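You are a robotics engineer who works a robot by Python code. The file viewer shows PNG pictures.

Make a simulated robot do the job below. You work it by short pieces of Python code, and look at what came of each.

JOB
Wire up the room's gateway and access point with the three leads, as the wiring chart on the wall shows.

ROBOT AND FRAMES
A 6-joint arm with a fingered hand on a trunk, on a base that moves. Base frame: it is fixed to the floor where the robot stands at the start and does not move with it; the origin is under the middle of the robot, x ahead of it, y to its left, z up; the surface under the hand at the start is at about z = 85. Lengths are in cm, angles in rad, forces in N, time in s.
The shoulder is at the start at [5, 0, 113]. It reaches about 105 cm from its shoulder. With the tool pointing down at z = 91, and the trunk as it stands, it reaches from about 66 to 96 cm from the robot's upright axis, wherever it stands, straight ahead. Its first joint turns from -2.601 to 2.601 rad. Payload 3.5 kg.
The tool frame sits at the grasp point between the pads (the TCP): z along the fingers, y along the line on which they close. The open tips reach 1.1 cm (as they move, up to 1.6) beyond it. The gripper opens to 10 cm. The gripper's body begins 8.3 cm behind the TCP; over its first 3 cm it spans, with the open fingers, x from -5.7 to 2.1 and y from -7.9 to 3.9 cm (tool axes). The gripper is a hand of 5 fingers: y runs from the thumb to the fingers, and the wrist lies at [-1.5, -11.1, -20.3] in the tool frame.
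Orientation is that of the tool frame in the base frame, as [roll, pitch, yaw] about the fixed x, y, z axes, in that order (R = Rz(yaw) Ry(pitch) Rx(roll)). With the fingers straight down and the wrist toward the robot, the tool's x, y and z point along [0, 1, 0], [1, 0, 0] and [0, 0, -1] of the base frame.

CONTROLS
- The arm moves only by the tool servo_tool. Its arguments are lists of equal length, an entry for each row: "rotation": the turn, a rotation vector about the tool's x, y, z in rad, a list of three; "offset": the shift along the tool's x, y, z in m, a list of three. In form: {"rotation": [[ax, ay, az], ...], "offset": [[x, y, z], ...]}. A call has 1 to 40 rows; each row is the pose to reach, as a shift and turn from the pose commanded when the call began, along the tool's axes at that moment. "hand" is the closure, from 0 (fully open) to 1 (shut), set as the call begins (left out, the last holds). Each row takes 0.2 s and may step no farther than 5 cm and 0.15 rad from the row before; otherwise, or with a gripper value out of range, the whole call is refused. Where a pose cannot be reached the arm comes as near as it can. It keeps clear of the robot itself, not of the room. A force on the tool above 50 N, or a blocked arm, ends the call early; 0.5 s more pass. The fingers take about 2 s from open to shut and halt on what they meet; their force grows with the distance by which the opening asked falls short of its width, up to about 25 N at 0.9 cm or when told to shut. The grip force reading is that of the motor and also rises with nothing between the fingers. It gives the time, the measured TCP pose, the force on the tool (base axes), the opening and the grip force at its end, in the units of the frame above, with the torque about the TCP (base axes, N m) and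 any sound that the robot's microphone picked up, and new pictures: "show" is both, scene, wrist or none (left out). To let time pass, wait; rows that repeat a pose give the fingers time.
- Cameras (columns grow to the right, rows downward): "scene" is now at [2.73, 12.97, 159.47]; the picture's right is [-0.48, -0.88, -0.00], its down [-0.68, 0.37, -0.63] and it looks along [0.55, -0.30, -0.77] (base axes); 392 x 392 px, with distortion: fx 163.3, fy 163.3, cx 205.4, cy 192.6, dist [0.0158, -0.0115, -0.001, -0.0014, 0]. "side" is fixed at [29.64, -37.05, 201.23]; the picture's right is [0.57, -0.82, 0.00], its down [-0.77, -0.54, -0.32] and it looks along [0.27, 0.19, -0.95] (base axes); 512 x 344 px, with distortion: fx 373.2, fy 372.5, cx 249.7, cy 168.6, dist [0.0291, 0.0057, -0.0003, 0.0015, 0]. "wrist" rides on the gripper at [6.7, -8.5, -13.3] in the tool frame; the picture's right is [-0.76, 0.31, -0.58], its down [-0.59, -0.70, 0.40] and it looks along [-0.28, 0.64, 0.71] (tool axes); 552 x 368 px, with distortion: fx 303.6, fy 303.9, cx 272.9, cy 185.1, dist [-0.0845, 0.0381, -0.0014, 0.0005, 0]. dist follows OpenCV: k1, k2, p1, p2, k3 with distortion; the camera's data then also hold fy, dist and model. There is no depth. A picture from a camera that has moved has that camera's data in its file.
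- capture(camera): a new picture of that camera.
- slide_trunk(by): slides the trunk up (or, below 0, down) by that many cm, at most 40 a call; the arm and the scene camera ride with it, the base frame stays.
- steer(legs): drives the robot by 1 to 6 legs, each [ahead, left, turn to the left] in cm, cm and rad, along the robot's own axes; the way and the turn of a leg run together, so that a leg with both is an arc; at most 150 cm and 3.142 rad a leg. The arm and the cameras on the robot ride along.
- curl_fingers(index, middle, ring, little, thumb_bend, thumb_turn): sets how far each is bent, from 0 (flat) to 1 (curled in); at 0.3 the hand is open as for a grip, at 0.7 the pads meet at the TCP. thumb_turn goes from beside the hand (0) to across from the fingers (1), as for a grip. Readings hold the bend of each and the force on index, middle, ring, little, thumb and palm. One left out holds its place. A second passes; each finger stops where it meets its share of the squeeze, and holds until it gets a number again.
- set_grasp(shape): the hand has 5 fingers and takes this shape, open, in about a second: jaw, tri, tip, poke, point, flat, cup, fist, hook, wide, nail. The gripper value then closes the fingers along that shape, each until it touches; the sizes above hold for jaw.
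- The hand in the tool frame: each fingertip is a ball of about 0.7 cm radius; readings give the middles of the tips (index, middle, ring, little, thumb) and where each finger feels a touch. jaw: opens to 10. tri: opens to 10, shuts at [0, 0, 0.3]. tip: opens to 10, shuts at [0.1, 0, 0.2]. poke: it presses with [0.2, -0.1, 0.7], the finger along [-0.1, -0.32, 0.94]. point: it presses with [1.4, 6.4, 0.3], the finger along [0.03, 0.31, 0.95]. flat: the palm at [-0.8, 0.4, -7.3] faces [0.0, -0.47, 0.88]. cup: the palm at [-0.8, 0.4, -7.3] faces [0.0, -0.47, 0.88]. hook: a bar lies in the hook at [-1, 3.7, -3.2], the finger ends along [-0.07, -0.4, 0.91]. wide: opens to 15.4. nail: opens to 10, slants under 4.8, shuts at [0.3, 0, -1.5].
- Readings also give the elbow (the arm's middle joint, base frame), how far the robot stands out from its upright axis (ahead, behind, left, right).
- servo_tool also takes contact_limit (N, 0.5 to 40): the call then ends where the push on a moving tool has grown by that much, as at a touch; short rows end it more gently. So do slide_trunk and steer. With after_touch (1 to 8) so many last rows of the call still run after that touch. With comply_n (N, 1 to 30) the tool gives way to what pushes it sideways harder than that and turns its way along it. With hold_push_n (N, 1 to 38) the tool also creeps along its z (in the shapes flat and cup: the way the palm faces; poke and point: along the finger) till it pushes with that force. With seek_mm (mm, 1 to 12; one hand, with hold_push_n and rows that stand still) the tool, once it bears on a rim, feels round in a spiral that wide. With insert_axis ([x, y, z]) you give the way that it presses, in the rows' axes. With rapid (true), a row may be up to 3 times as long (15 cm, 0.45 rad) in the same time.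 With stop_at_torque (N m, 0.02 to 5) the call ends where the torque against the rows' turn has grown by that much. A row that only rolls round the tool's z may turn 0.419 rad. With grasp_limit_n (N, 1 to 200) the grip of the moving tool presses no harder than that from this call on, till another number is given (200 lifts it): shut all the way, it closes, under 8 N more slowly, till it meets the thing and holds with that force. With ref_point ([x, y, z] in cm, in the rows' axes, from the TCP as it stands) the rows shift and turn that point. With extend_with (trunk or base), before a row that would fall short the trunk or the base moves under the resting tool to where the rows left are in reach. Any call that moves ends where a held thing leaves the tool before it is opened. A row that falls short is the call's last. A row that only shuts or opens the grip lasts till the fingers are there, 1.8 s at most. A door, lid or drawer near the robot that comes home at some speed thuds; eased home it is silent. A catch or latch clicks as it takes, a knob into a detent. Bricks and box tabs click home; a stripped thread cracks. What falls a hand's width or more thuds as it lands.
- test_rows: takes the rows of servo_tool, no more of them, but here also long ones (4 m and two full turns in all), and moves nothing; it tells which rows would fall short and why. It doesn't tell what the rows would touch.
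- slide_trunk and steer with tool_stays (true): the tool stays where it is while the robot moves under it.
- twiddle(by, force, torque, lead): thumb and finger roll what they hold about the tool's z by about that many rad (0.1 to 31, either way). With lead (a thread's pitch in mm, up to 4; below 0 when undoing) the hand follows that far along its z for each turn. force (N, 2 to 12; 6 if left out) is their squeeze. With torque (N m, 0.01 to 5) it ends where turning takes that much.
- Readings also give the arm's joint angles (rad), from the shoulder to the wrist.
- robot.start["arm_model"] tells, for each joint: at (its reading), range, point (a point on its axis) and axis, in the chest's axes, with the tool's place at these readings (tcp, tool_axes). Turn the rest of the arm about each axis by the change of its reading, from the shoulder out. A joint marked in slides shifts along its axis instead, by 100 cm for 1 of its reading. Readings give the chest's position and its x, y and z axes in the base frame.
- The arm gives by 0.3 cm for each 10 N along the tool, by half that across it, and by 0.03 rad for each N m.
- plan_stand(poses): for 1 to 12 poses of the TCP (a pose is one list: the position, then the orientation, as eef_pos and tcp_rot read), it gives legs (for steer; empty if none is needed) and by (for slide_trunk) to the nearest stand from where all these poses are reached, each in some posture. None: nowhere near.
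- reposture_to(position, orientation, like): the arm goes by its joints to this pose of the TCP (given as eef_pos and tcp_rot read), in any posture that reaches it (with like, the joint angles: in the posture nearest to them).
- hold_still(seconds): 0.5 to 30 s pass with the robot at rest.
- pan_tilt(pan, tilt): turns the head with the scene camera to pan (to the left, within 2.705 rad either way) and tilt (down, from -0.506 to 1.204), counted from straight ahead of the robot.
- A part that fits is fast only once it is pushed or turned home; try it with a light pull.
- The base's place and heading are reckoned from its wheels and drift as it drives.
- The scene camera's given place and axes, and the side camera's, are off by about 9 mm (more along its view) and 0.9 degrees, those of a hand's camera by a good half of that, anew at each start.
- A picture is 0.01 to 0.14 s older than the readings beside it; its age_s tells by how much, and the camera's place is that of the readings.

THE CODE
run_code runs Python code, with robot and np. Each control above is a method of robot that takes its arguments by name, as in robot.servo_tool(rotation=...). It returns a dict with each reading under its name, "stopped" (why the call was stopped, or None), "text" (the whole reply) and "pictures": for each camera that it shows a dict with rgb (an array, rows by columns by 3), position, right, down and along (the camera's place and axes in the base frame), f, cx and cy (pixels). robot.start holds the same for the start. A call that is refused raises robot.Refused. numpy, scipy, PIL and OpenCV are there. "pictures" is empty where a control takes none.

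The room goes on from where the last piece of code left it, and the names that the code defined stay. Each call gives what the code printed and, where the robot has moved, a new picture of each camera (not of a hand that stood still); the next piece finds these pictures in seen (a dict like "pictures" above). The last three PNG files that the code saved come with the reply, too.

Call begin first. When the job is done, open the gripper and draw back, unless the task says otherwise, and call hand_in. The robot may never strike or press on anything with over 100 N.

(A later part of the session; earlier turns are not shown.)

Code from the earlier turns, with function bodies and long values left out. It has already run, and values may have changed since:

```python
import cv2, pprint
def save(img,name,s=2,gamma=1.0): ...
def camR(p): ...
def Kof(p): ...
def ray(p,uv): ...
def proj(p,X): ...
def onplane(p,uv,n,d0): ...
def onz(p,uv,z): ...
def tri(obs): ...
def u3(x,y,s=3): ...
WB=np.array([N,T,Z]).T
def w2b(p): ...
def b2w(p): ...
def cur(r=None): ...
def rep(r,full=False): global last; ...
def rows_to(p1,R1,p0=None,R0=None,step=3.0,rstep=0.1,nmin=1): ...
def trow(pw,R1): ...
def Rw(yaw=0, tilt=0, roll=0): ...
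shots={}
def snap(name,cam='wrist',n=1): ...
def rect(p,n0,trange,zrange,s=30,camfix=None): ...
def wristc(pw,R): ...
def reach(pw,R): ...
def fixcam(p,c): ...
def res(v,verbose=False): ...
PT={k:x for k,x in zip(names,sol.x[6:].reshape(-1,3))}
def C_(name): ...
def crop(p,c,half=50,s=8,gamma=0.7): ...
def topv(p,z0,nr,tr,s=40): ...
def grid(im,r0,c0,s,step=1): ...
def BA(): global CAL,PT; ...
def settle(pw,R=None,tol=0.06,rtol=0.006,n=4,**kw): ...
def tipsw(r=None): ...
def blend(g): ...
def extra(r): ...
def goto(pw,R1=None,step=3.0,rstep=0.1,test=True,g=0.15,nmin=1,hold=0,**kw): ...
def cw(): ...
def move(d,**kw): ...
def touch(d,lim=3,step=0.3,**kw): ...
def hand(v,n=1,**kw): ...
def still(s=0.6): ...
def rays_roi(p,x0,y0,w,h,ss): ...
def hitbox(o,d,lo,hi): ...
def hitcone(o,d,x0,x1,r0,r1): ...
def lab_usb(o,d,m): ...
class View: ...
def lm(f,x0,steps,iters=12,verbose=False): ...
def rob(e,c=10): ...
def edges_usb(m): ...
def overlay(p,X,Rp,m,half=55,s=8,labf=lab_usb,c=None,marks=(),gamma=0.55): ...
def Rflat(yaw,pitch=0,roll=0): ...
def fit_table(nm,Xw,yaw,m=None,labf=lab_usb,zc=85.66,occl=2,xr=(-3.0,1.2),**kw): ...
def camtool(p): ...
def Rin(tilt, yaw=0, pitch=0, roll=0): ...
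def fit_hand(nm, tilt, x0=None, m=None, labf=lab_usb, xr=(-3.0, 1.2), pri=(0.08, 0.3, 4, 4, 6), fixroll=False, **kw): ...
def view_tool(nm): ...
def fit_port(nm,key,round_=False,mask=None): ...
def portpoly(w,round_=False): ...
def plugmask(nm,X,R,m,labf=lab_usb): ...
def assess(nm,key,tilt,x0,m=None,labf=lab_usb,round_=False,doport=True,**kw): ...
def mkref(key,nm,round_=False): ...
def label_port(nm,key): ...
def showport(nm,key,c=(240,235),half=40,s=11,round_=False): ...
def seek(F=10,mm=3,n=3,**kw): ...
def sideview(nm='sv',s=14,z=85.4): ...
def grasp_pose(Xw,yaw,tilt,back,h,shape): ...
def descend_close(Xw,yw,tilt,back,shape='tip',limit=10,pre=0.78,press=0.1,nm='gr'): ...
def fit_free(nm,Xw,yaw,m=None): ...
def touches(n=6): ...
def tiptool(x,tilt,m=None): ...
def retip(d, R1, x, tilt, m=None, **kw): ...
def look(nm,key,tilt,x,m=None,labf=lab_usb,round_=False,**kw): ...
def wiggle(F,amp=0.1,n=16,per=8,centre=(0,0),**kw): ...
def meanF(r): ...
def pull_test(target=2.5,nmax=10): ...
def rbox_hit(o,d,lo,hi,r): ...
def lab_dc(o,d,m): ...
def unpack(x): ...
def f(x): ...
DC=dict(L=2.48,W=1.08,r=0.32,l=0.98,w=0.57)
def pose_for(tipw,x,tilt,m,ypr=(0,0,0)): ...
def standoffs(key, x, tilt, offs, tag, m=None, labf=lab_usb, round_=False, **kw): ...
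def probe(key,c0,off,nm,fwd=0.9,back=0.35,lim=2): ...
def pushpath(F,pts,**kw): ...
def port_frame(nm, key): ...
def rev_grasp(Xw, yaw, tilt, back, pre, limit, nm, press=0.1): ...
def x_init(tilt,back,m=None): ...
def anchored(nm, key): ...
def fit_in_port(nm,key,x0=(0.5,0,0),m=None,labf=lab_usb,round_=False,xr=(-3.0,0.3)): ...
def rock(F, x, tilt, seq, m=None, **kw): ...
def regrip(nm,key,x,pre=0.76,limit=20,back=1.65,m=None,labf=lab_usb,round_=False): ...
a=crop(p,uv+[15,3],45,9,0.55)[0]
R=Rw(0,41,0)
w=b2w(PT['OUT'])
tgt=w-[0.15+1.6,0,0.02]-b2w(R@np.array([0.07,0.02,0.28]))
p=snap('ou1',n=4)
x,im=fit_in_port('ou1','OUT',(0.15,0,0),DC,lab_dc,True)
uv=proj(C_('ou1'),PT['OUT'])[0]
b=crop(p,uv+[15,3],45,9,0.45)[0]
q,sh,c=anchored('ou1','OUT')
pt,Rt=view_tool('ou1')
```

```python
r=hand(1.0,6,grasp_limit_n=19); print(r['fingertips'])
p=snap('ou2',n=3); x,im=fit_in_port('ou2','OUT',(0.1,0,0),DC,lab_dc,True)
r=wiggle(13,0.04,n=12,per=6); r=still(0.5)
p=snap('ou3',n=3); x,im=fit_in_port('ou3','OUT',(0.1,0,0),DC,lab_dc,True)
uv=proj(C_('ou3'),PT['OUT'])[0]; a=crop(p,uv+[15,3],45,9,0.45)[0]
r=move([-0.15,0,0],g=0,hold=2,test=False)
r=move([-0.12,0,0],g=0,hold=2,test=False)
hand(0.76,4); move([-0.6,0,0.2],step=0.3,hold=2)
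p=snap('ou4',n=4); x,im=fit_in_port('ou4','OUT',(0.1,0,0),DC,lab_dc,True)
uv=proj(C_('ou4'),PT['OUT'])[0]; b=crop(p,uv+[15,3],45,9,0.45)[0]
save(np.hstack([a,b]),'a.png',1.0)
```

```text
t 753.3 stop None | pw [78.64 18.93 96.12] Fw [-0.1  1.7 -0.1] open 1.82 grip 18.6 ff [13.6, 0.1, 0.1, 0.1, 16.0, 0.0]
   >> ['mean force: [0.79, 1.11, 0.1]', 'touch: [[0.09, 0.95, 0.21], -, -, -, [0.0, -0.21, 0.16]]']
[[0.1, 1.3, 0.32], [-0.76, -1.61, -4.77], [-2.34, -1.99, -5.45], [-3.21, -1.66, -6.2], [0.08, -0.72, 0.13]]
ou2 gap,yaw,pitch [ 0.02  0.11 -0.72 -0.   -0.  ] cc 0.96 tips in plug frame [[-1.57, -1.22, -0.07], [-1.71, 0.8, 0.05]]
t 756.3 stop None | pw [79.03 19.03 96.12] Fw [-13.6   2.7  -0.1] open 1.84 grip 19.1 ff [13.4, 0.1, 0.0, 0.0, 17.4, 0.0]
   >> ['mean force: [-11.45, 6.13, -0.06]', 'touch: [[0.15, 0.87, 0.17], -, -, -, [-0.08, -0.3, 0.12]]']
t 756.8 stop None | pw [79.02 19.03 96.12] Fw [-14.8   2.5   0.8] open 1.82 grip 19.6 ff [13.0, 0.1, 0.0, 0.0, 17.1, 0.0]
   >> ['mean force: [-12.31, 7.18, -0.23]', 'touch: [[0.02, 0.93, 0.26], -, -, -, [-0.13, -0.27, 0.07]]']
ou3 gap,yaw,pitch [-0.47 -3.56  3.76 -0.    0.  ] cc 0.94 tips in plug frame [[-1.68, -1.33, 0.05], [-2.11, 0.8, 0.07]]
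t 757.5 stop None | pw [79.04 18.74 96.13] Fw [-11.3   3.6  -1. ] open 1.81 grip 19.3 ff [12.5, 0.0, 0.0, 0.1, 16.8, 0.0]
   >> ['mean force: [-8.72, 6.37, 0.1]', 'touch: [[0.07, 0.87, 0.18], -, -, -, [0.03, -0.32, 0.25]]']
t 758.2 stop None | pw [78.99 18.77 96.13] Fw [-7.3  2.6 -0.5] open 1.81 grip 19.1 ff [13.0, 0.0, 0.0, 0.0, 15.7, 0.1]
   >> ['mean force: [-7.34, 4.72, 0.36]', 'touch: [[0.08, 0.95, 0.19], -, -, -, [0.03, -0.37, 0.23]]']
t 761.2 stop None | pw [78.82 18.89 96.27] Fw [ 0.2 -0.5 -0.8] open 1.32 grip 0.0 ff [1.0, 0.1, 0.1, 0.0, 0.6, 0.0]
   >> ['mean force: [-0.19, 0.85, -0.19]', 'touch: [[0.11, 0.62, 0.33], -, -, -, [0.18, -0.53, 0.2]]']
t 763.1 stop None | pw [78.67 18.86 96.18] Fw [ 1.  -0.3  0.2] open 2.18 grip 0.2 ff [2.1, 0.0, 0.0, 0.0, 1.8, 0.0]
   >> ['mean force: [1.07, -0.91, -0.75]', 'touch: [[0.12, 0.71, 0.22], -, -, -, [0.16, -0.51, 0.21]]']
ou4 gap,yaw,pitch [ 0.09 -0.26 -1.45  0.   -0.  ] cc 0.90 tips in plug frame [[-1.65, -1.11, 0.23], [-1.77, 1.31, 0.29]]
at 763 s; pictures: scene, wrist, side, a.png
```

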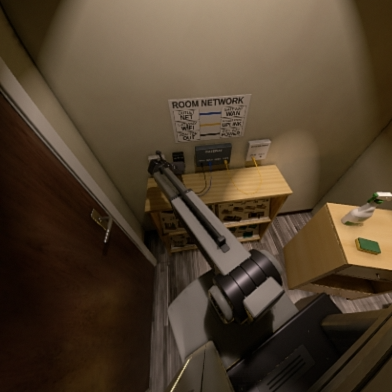

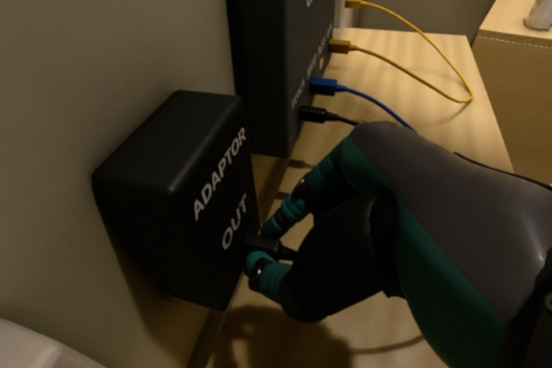

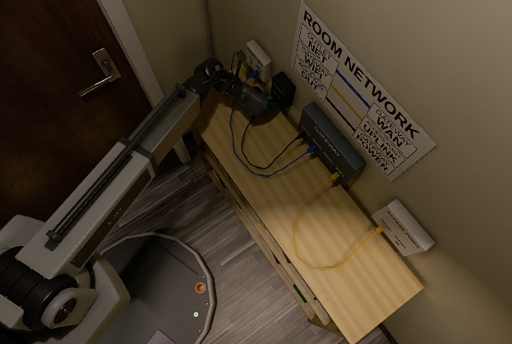

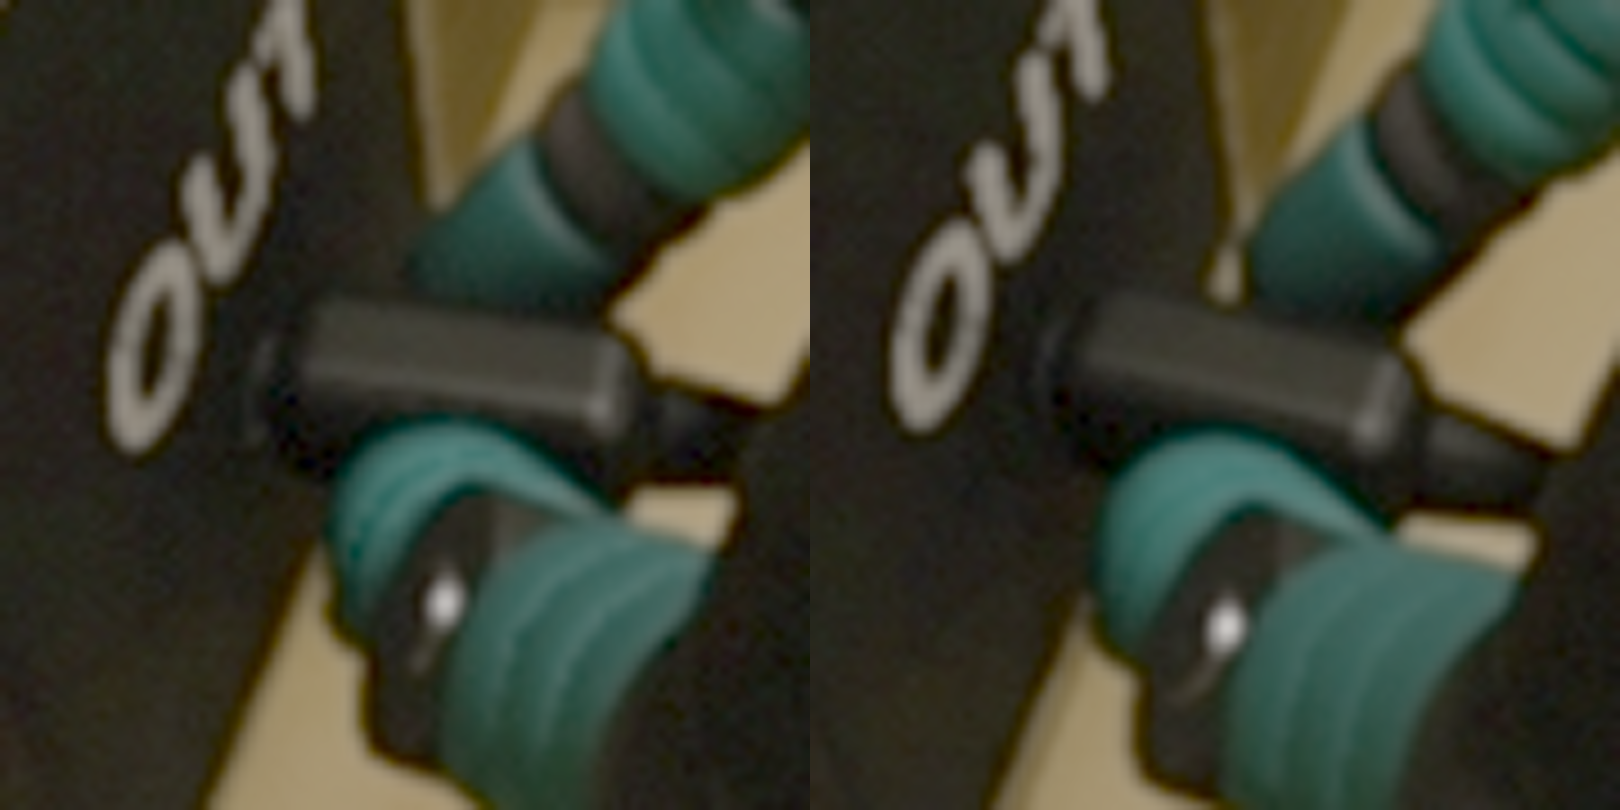

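```python
r=hand(0.66,5); print(r['fingertips'],r['text'].split('bend:')[1][:45])
p=snap('ou5',n=4); x,im=fit_in_port('ou5','OUT',(0.1,0,0),DC,lab_dc,True)
uv=proj(C_('ou5'),PT['OUT'])[0]; a=crop(p,uv+[15,3],45,9,0.45)[0]
q,sh,c=anchored('ou5','OUT'); pt,Rt=view_tool('ou5'); print(b2w(pt+sh),cw(),tgt)
goto([78.68,18.98,96.05],Rw(0,41,0),g=0,hold=2,step=0.3)
r=hand(0.78,4); print(r['fingertips'])
r=hand(1.0,6,grasp_limit_n=19); print(r['fingertips'],meanF(r))
p=snap('ou6',n=3); x,im=fit_in_port('ou6','OUT',(0.1,0,0),DC,lab_dc,True)
uv=proj(C_('ou6'),PT['OUT'])[0]; b=crop(p,uv+[15,3],45,9,0.45)[0]
save(np.hstack([a,b]),'a.png',1.0)
```

```text
t 764.9 stop None | pw [78.62 18.87 96.2 ] Fw [-0.8 -0.1 -0.6] open 3.82 grip 0.0 ff [0.0, 0.0, 0.0, 0.1, 0.1, 0.1]
   >> ['mean force: [0.28, 0.01, -0.01]']
[[0.02, 2.32, 0.39], [-0.93, -1.17, -3.19], [-2.35, -1.6, -4.11], [-3.29, -1.57, -4.9], [0.01, -2.54, 0.16]]  [0.56, 0.91, 0.94, 0.96, 0.55, 1.0]
finger f
ou5 gap,yaw,pitch [ 0.18 -3.29 -6.84  0.01 -0.  ] cc 0.90 tips in plug frame [[-1.41, -2.34, -0.03], [-1.86, 2.5, 0.07]]
[78.597 18.978 96.298] [78.456 18.91  96.231] [78.594 18.92  96.013]
t 765.6 stop None | pw [78.83 18.98 96.18] Fw [ 0.2 -0.6  0.4] open 3.82 grip 0.0 ff [0.0, 0.0, 0.1, 0.1, 0.0, 0.1]
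   >> ['mean force: [0.35, -0.02, 0.2]']
t 768.3 stop stopped in row 2: the held thing left the tool; the commanded pose is now the measured one | pw [78.82 18.99 96.19] Fw [-0.5 -0.4  0.3] open 2.49 grip 0.1 ff [0.0, 0.0, 0.0, 0.1, 0.0, 0.0]
   >> ['mean force: [-0.06, -0.15, 0.03]']
[[-0.03, 1.86, 0.38], [-0.95, -1.28, -3.33], [-2.38, -1.77, -4.14], [-3.29, -1.57, -4.9], [-0.05, -2.17, 0.34]]
t 770.9 stop None | pw [78.92 19.08 96.09] Fw [-1.3  2.1  0. ] open 1.47 grip 19.5 ff [14.4, 0.1, 0.0, 0.1, 15.5, 0.1]
   >> ['mean force: [-0.77, -0.09, -0.04]', 'touch: [[0.24, 0.83, 0.3], -, -, -, [0.1, -0.44, 0.23]]']
[[0.19, 1.21, 0.31], [-0.76, -1.56, -4.88], [-2.26, -2.01, -5.5], [-3.24, -1.64, -6.27], [0.11, -0.91, 0.22]] [-0.693 -0.347 -0.04 ]
ou6 gap,yaw,pitch [ 0.13  2.49 -2.39 -0.   -0.  ] cc 0.95 tips in plug frame [[-1.37, -0.97, 0.04], [-1.4, 1.15, 0.05]]
at 771 s; pictures: scene, wrist, side, a.png
```

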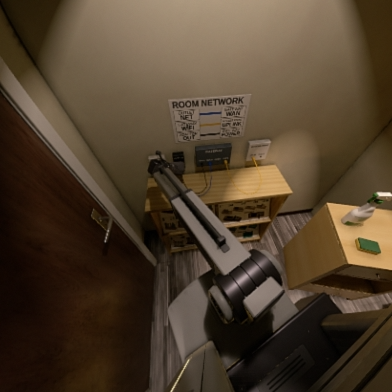

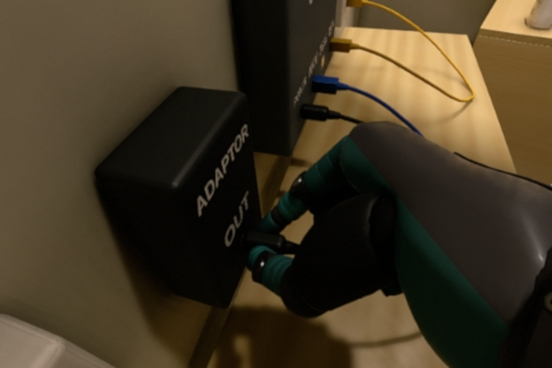

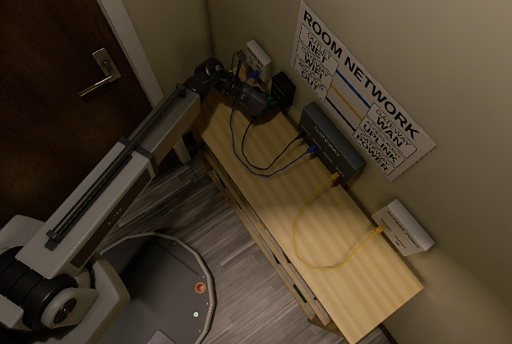

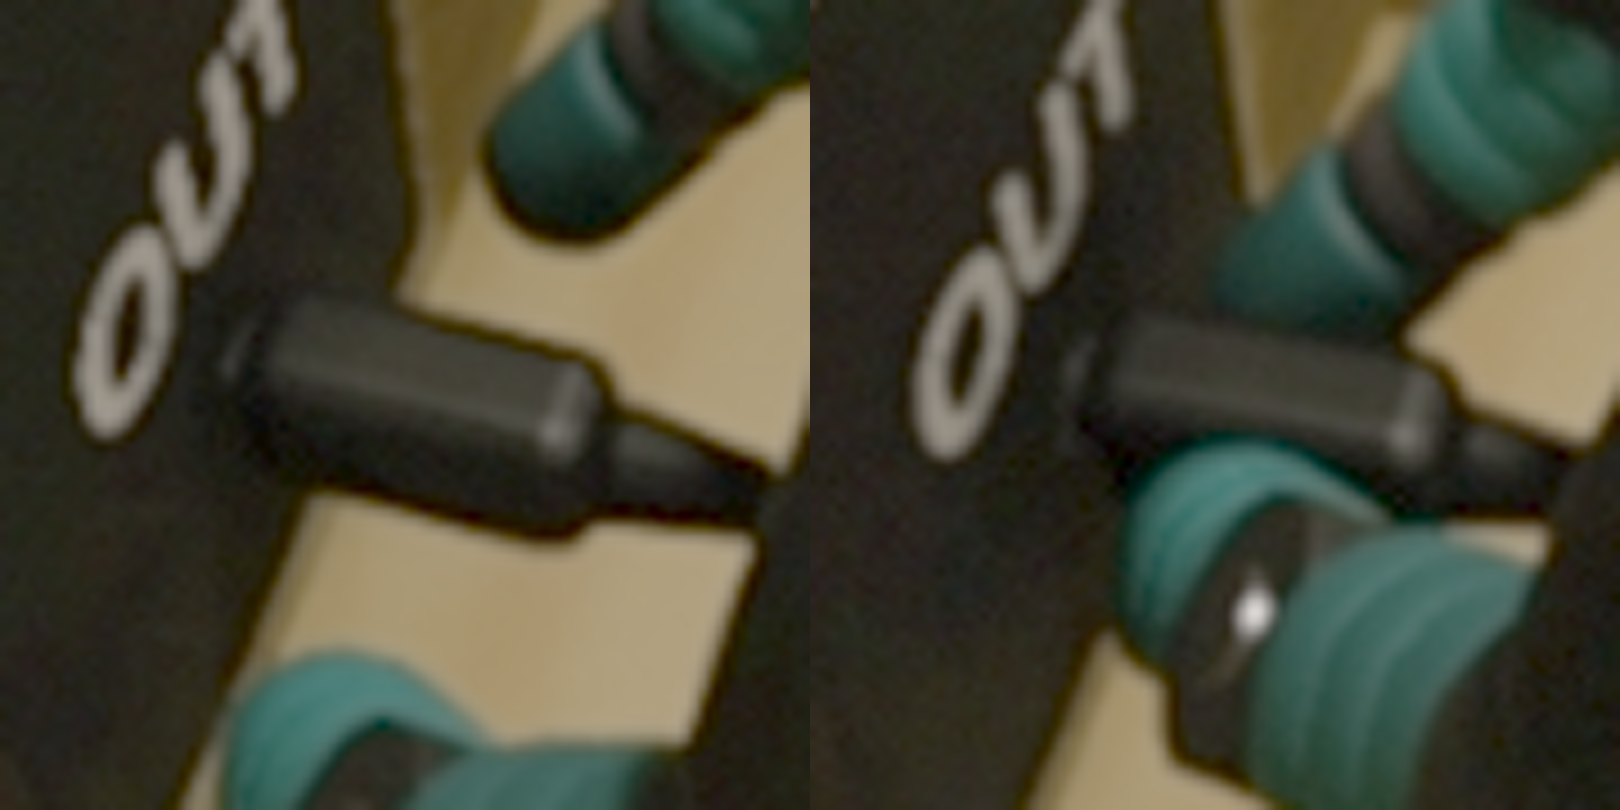

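```python
r=wiggle(14,0.07,n=18,per=6,centre=(0.06,-0.02)); r=still(0.5); print(meanF(r))
p=snap('ou7',n=4); x,im=fit_in_port('ou7','OUT',(0.1,0,0),DC,lab_dc,True)
uv=proj(C_('ou7'),PT['OUT'])[0]; a=crop(p,uv+[15,3],45,9,0.45)[0]
save(np.hstack([a,im]),'a.png',1.0)
```

```text
t 775.3 stop None | pw [79.11 19.02 96.08] Fw [-14.3   2.1   0.4] open 0.9 grip 18.8 ff [15.2, 0.1, 0.0, 0.0, 17.8, 0.0]
   >> ['mean force: [-12.77, 7.0, 0.07]', 'touch: [[0.34, 0.86, 0.25], -, -, -, [0.22, -0.48, 0.23]]']
t 775.8 stop None | pw [79.11 19.02 96.08] Fw [-14.5   2.3  -0.1] open 0.9 grip 19.2 ff [15.3, 0.0, 0.0, 0.0, 17.8, 0.1]
   >> ['mean force: [-12.81, 7.17, 0.03]', 'touch: [[0.48, 0.76, 0.34], -, -, -, [0.11, -0.39, 0.25]]']
[-14.487   2.372   0.03 ]
ou7 gap,yaw,pitch [ 0.11 -0.02 -3.73 -0.   -0.  ] cc 0.95 tips in plug frame [[-1.02, -1.0, 0.31], [-1.14, 1.12, 0.19]]
at 776 s; pictures: scene, wrist, side, a.png
```

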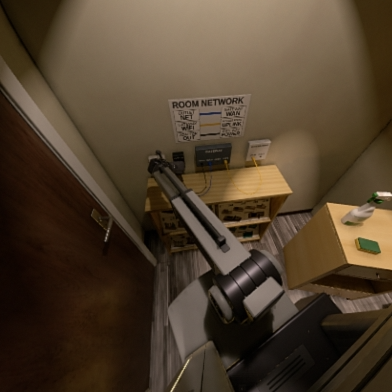

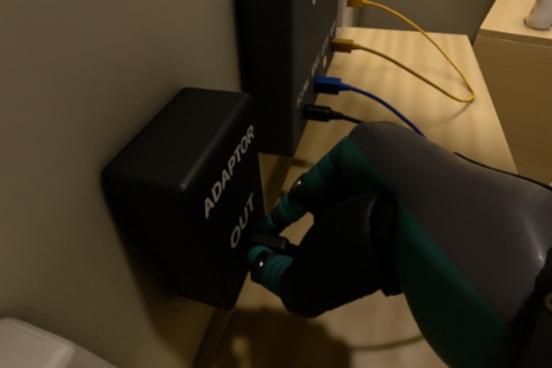

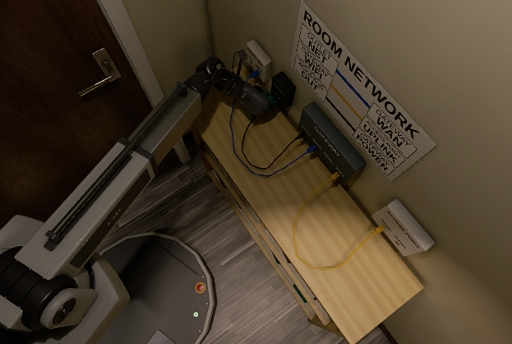

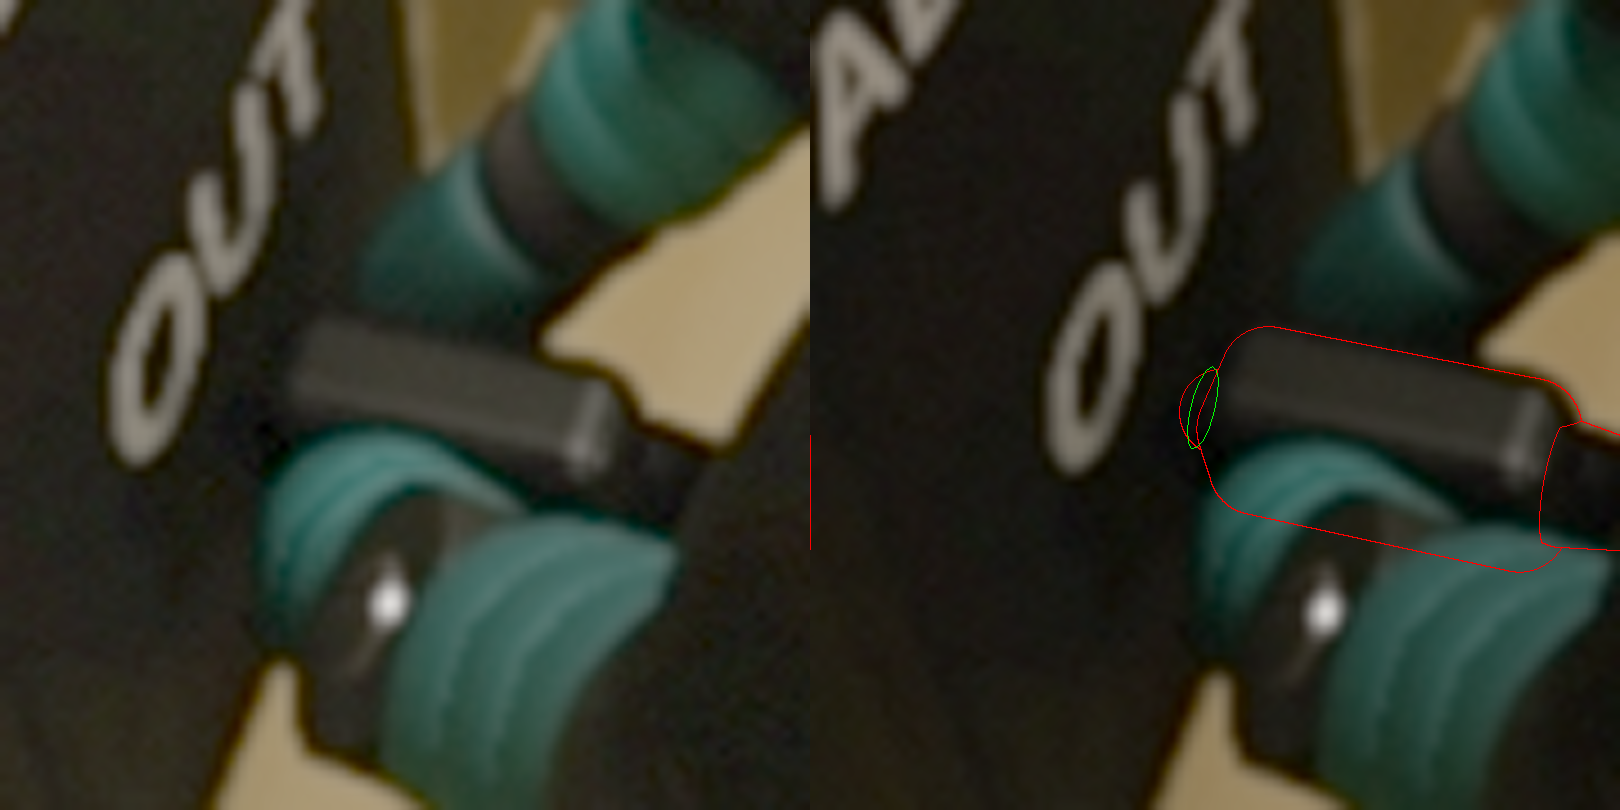

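```python
r=move([-0.15,0,0],g=0,hold=2,test=False)
r=move([-0.10,0,0],g=0,hold=2,test=False)
r=hand(0.68,6); print(r['fingertips'])
assert max(r['finger forces'])<0.5
move([-0.6,0,0.3],step=0.3,hold=2)
p=snap('ou8',n=4); x,im=fit_in_port('ou8','OUT',(0.1,0,0),DC,lab_dc,True)
uv=proj(C_('ou8'),PT['OUT'])[0]; a=crop(p,uv+[15,3],45,9,0.45)[0]
move([-0.5,0,3],step=0.5); move([-3.5,0,2],step=1,hold=2)
p=snap('ou9',n=4); x,im=fit_in_port('ou9','OUT',(0.1,0,0),DC,lab_dc,True)
uv=proj(C_('ou9'),PT['OUT'])[0]; b=crop(p,uv+[15,3],45,9,0.45)[0]
save(np.hstack([a,b]),'a.png',1.0)
```

```text
t 776.5 stop None | pw [79.05 19.03 96.04] Fw [-10.    2.    0.1] open 0.91 grip 18.5 ff [15.4, 0.0, 0.0, 0.0, 17.1, 0.0]
   >> ['mean force: [-9.81, 4.91, 0.22]', 'touch: [[0.44, 0.73, 0.3], -, -, -, [0.19, -0.42, 0.2]]']
t 777.2 stop None | pw [78.94 19.13 96.04] Fw [-9.2  1.3  0.3] open 0.91 grip 18.9 ff [15.4, 0.0, 0.0, 0.1, 16.5, 0.0]
   >> ['mean force: [-9.15, 4.55, 0.12]', 'touch: [[0.34, 0.77, 0.34], -, -, -, [0.25, -0.4, 0.14]]']
t 781.3 stop None | pw [78.92 19.24 96.01] Fw [ 0.1  0.4 -0.2] open 2.83 grip 0.0 ff [0.1, 0.1, 0.1, 0.1, 0.0, 0.0]
   >> ['mean force: [-0.19, 0.0, 0.0]']
[[0.08, 2.29, 0.35], [-0.9, -1.1, -3.2], [-2.32, -1.63, -4.09], [-3.35, -1.66, -4.91], [0.02, -2.39, 0.3]]
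t 782.4 stop None | pw [78.69 19.03 96.39] Fw [-0.1 -0.4 -0.1] open 2.83 grip 0.0 ff [0.0, 0.0, 0.0, 0.1, 0.0, 0.0]
   >> ['mean force: [0.2, 0.12, 0.13]']
ou8 gap,yaw,pitch [ 0.19 -6.6  -9.6   0.02 -0.01] cc 0.96 tips in plug frame [[-1.18, -2.23, 0.05], [-1.79, 2.41, -0.06]]
t 784.2 stop None | pw [78.27 19.16 99.46] Fw [ 0.6 -0.1  0.4] open 2.83 grip 0.0 ff [0.0, 0.0, 0.1, 0.0, 0.0, 0.0]
t 786.1 stop None | pw [ 74.61  19.03 101.39] Fw [ 0.3 -0.2  0.1] open 2.83 grip 0.0 ff [0.0, 0.0, 0.1, 0.0, 0.1, 0.0]
   >> ['mean force: [-0.18, 0.19, 0.16]']
ou9 gap,yaw,pitch [ 0.17 -3.35 -5.23  0.01 -0.  ] cc 0.97 tips in plug frame [[-5.97, -2.4, 4.81], [-6.32, 2.27, 4.78]]
at 786 s; pictures: scene, wrist, side, a.png
```

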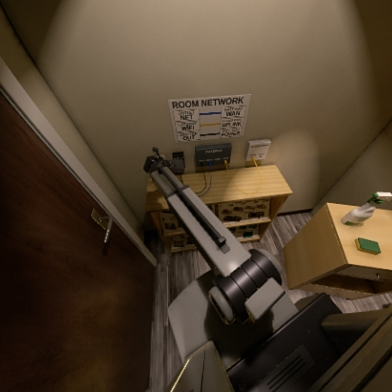

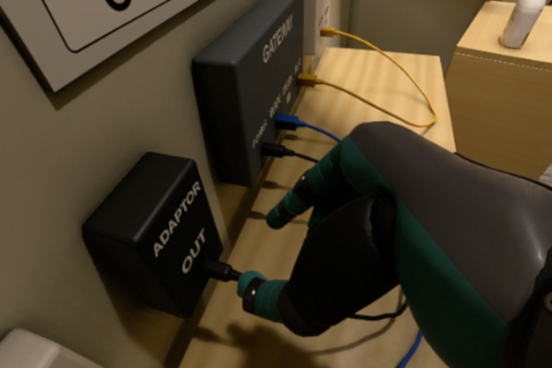

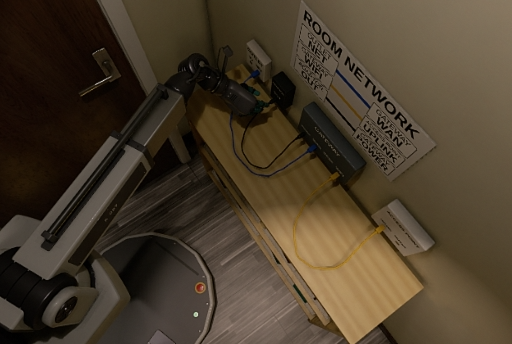

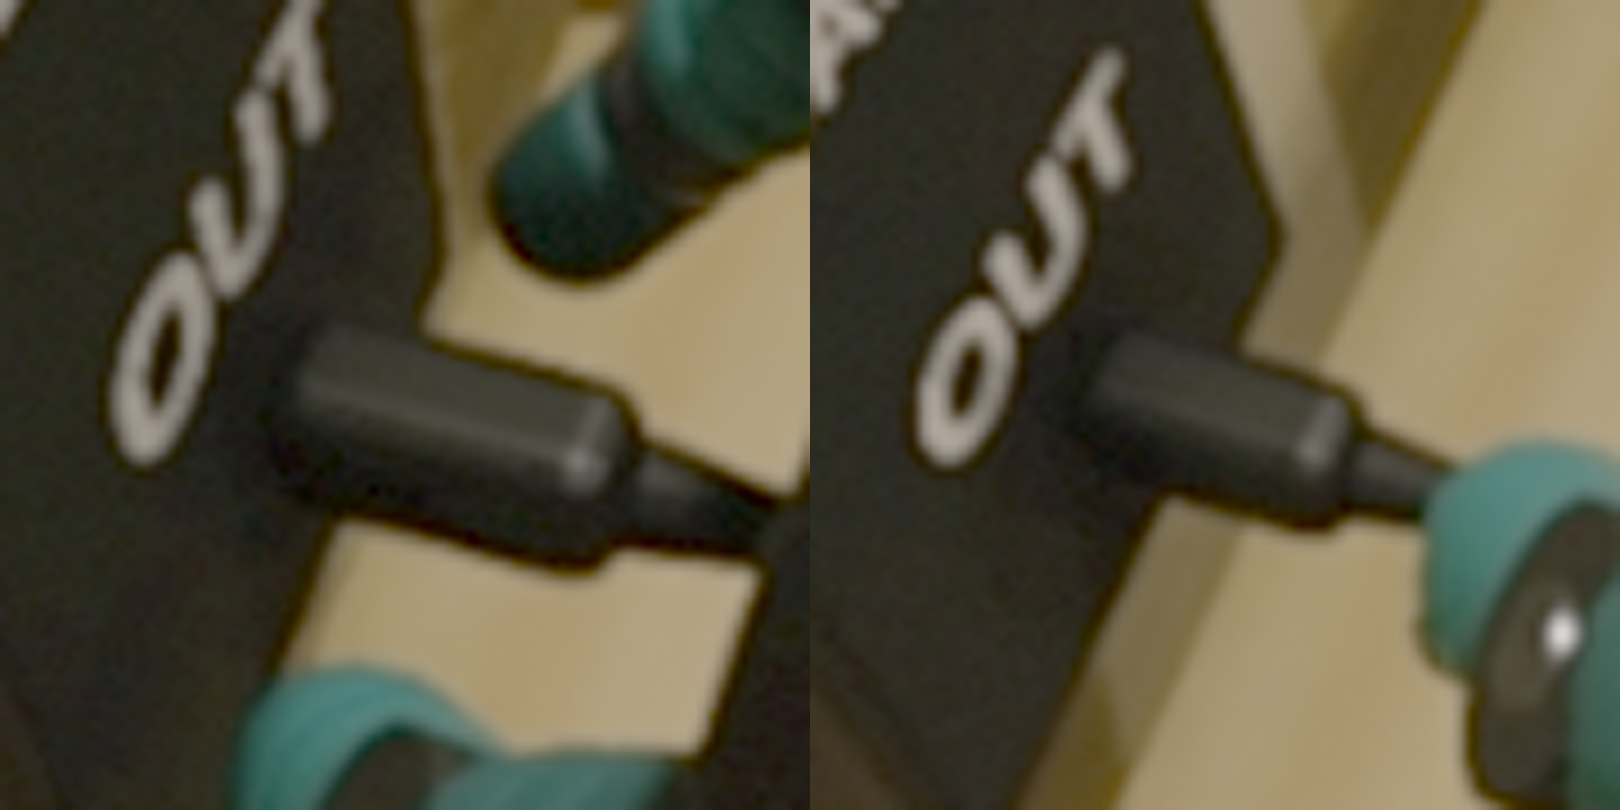

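```python
ims=[]
move([-1,0,2.5],step=1)
for key in ['NET','OUT','POWER','WAN','WIFI','UPLINK']:
    w=b2w(PT[key]); goto([w[0]-7.5,w[1]-0.5,104],Rw(0,41,0),step=1.8,hold=3)
    p=snap('fin'+key,n=3); dc=key in('OUT','POWER')
    x,im=fit_in_port('fin'+key,key,(0.05,0,0),*((DC,lab_dc,True) if dc else ()))
    uv=proj(C_('fin'+key),PT[key])[0]; ims.append(crop(p,uv+[5,-3],42,7,0.55)[0])
save(np.vstack([np.hstack(ims[:3]),np.hstack(ims[3:])]),'a.png',1.0)
```

```text
t 787.1 stop None | pw [ 73.56  18.95 103.88] Fw [-0.5 -0.4 -0.4] open 2.83 grip 0.0 ff [0.0, 0.1, 0.1, 0.1, 0.0, 0.0]
t 789.0 stop None | pw [ 73.99  29.57 103.99] Fw [-0.7  0.3  0.3] open 2.83 grip 0.1 ff [0.0, 0.0, 0.0, 0.1, 0.0, 0.0]
   >> ['mean force: [0.12, 0.06, 0.05]']
finNET gap,yaw,pitch [ 0.01  1.39  2.82 -0.01  0.  ] cc 0.94 tips in plug frame [[-6.85, -2.64, 8.31], [-6.81, 2.04, 8.31]]
t 791.1 stop None | pw [ 73.11  18.39 104.15] Fw [ 0.2  1.  -0.2] open 2.83 grip 0.1 ff [0.0, 0.0, 0.0, 0.1, 0.0, 0.0]
   >> ['mean force: [0.2, -0.36, 0.13]']
finOUT gap,yaw,pitch [ 0.2  -3.39 -5.93  0.01 -0.  ] cc 0.96 tips in plug frame [[-7.58, -3.19, 7.2], [-7.93, 1.48, 7.16]]
t 793.6 stop None | pw [ 73.21   3.79 104.07] Fw [1.5 0.3 0.2] open 2.83 grip 0.0 ff [0.0, 0.1, 0.2, 0.0, 0.1, 0.0]
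   >> ['mean force: [-0.27, -0.09, 0.17]']
finPOWER gap,yaw,pitch [ 0.1  -0.27 -1.25  0.    0.  ] cc 0.83 tips in plug frame [[-7.26, -2.84, 7.88], [-7.36, 1.84, 7.87]]
t 795.0 stop None | pw [ 73.28  -1.4  103.97] Fw [-0.2 -0.1 -0.4] open 2.83 grip 0.1 ff [0.0, 0.0, 0.0, 0.0, 0.0, 0.0]
   >> ['mean force: [-0.28, 0.31, 0.32]']
finWAN gap,yaw,pitch [-0.02  1.5   3.04 -0.03  0.01] cc 0.91 tips in plug frame [[-6.81, -2.65, 8.11], [-6.77, 2.03, 8.1]]
t 797.7 stop None | pw [ 73.39 -12.21 104.13] Fw [-0.2 -0.1  0.4] open 2.83 grip 0.0 ff [0.0, 0.1, 0.0, 0.1, 0.0, 0.1]
   >> ['mean force: [-0.05, -0.25, 0.02]']
finWIFI gap,yaw,pitch [ 0.03  0.21  2.44 -0.02  0.01] cc 0.93 tips in plug frame [[-6.76, -2.72, 8.19], [-6.82, 1.96, 8.19]]
t 800.5 stop None | pw [ 74.17 -31.29 103.84] Fw [0.1 0.4 0.3] open 2.83 grip 0.0 ff [0.0, 0.0, 0.1, 0.1, 0.0, 0.1]
   >> ['mean force: [-0.09, -0.2, 0.13]']
finUPLINK gap,yaw,pitch [ 0.07  1.23  2.12 -0.01  0.  ] cc 0.87 tips in plug frame [[-6.79, -2.55, 8.2], [-6.78, 2.13, 8.21]]
at 801 s; pictures: scene, wrist, side, a.png
```

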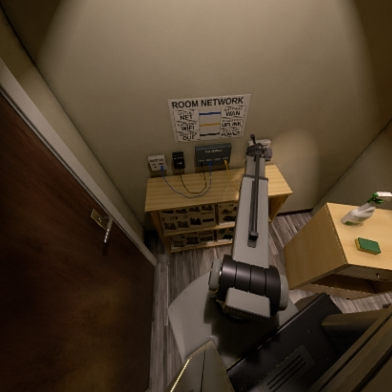

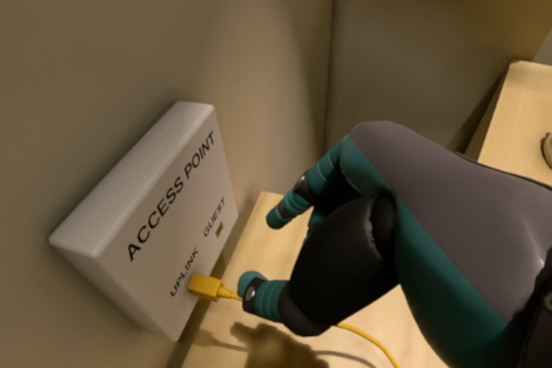

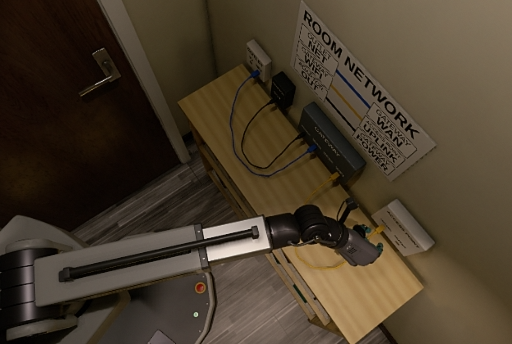

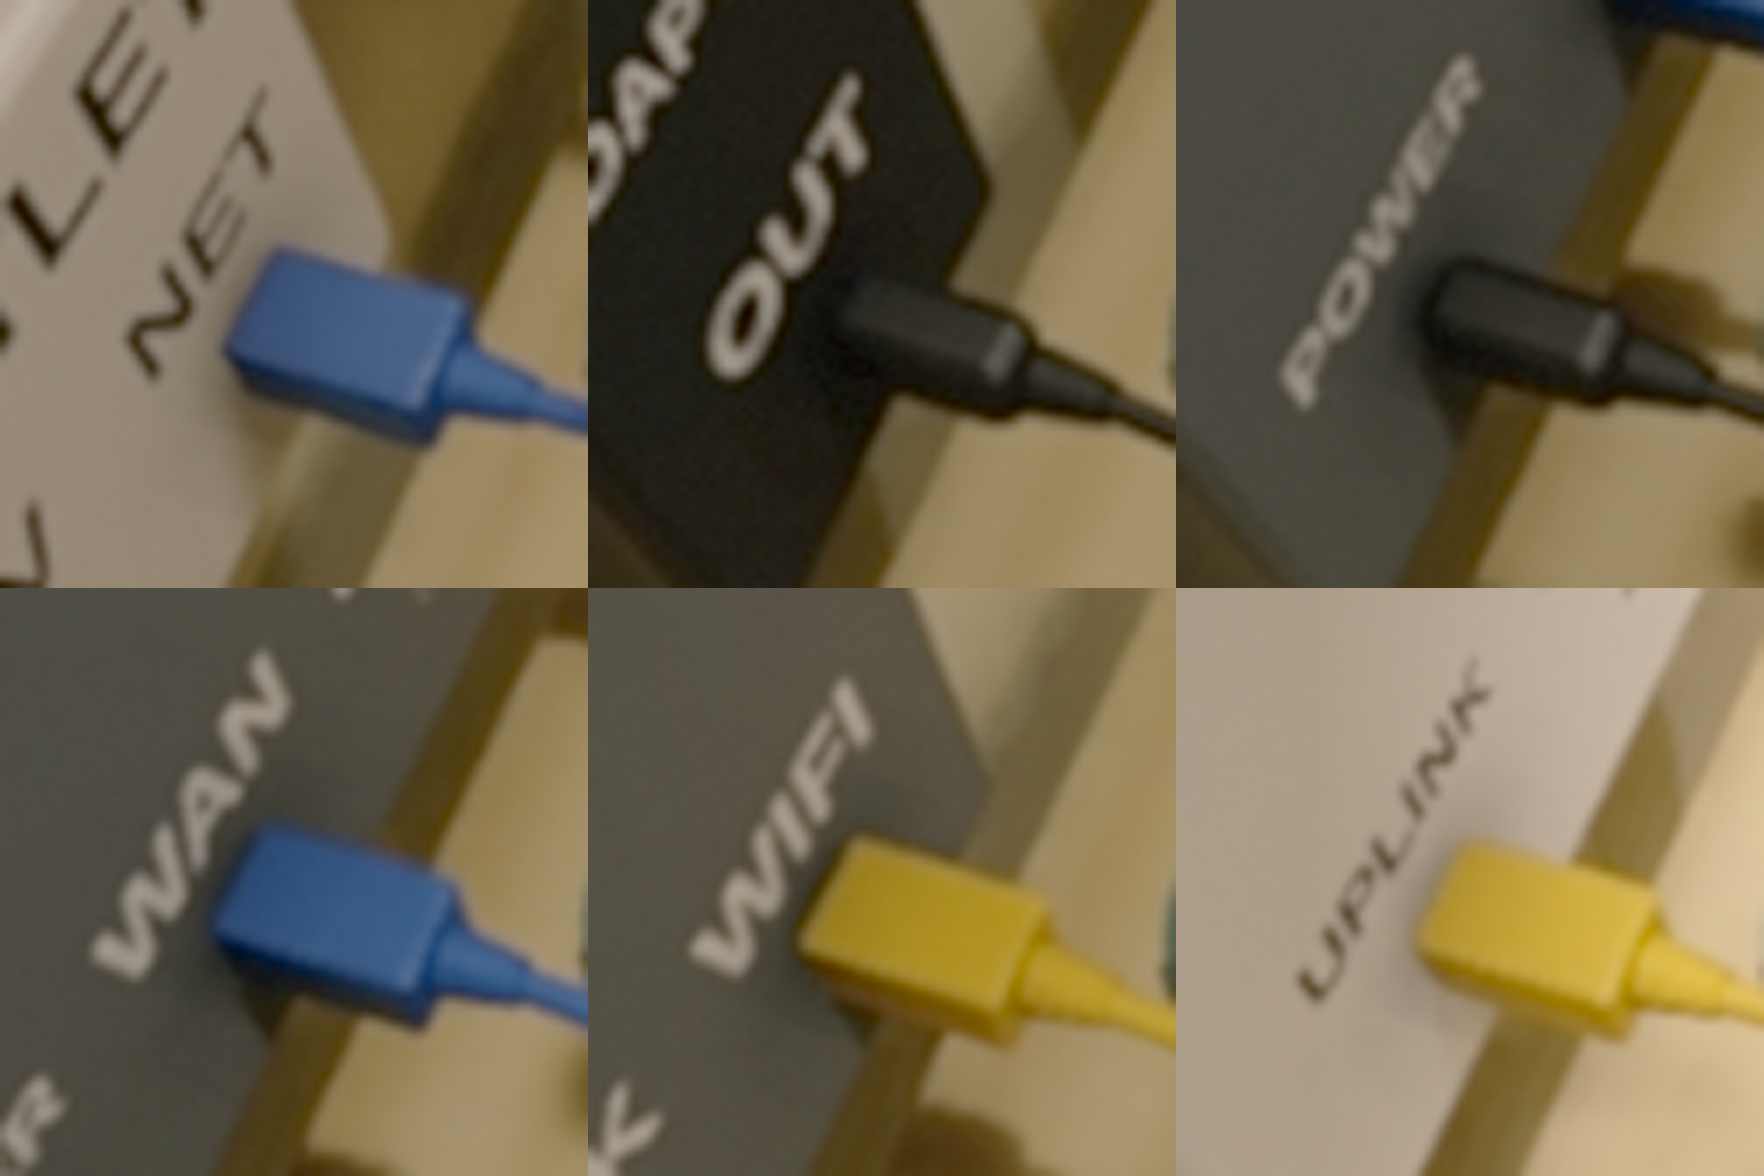

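```python
goto([70,-33,110],Rw(0,41,0),step=1.5)
goto([62,-38,115],Rw(0,41,0),step=1.5)
r=hand(0.0,8); r=still(5)
ps=snap('end','side',n=4)
ts=np.arange(42,-45,-1/16); zs=np.arange(135,90,-1/16); tt,zz=np.meshgrid(ts,zs)
X=np.stack([np.full(tt.size,83.5),tt.ravel(),zz.ravel()],1)@WB.T
uv=proj(ps,X).reshape(tt.shape+(2,)).astype(np.float32)
im=cv2.remap(ps['rgb'].astype(np.float32),uv[...,0],uv[...,1],cv2.INTER_CUBIC).clip(0,255)
save(im,'a.png',1,0.7); save(sideview(),'b.png',1)
```

```text
t 802.0 stop None | pw [ 69.98 -33.09 109.96] Fw [-0.1  0.4 -0.4] open 2.83 grip 0.0 ff [0.1, 0.0, 0.0, 0.0, 0.0, 0.0]
t 804.2 stop None | pw [ 62.04 -37.87 114.9 ] Fw [ 0.1  0.4 -0.1] open 2.83 grip 0.1 ff [0.0, 0.0, 0.1, 0.0, 0.0, 0.0]
t 807.2 stop None | pw [ 62.03 -37.88 114.9 ] Fw [-0.4  0.3 -0.1] open 9.98 grip 0.0 ff [0.0, 0.0, 0.1, 0.1, 0.0, 0.0]
   >> ['mean force: [0.06, 0.09, -0.02]']
t 812.2 stop None | pw [ 62.03 -37.88 114.9 ] Fw [ 0.5 -0.3  0.2] open 9.98 grip 0.2 ff [0.0, 0.0, 0.0, 0.0, 0.0, 0.0]
   >> ['mean force: [-0.13, -0.01, -0.15]']
at 812 s; pictures: scene, wrist, side, a.png, b.png
```

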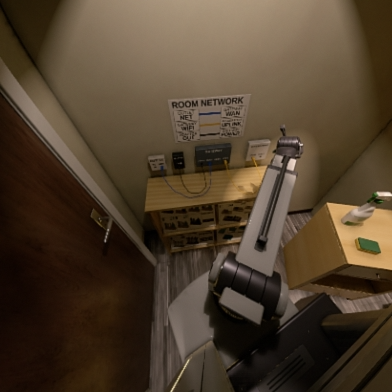

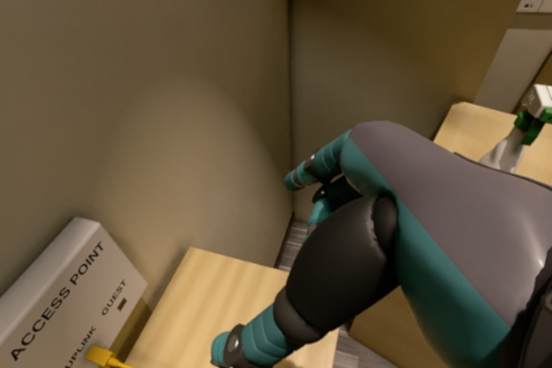

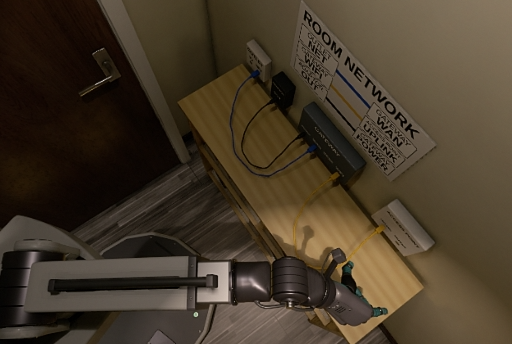

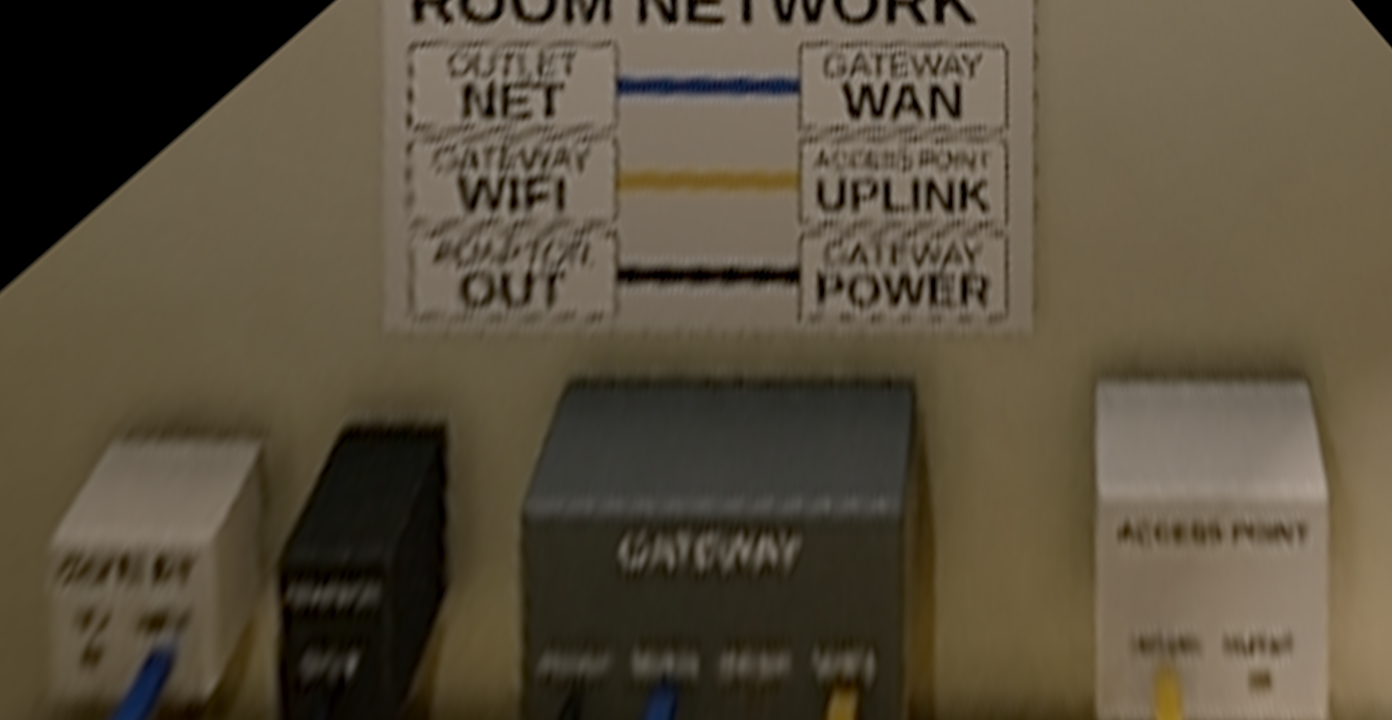

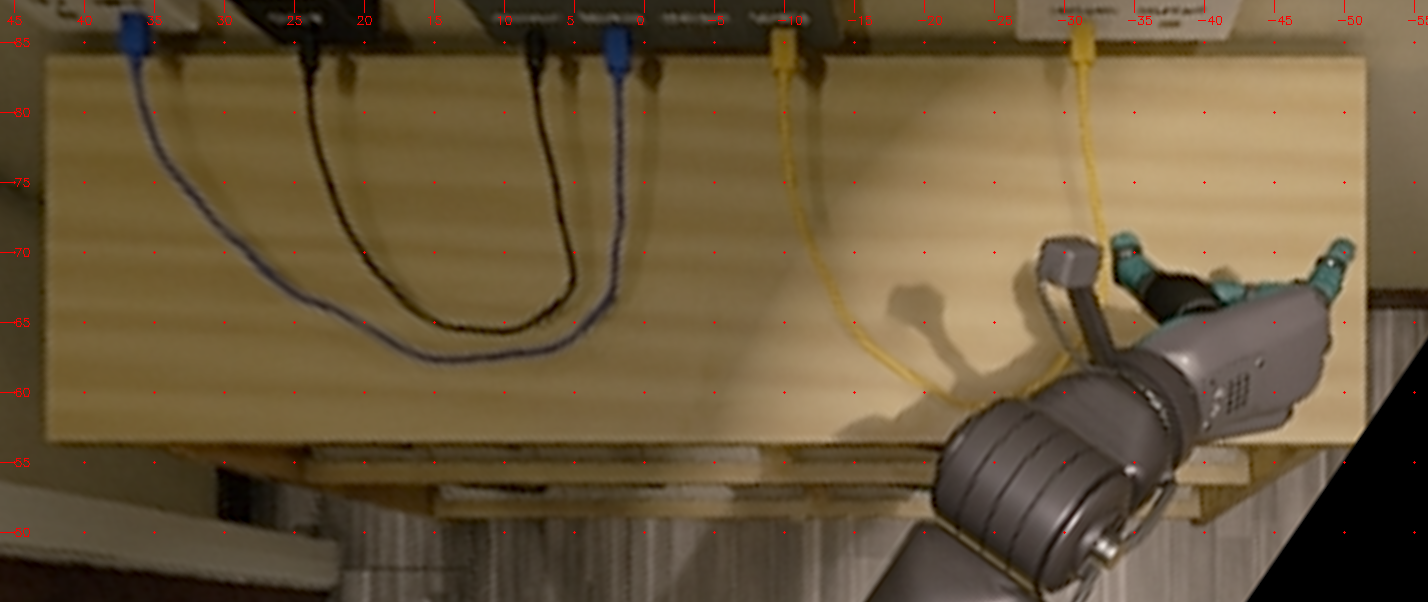

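Request:
hand_in()

```text
Handed in.
```

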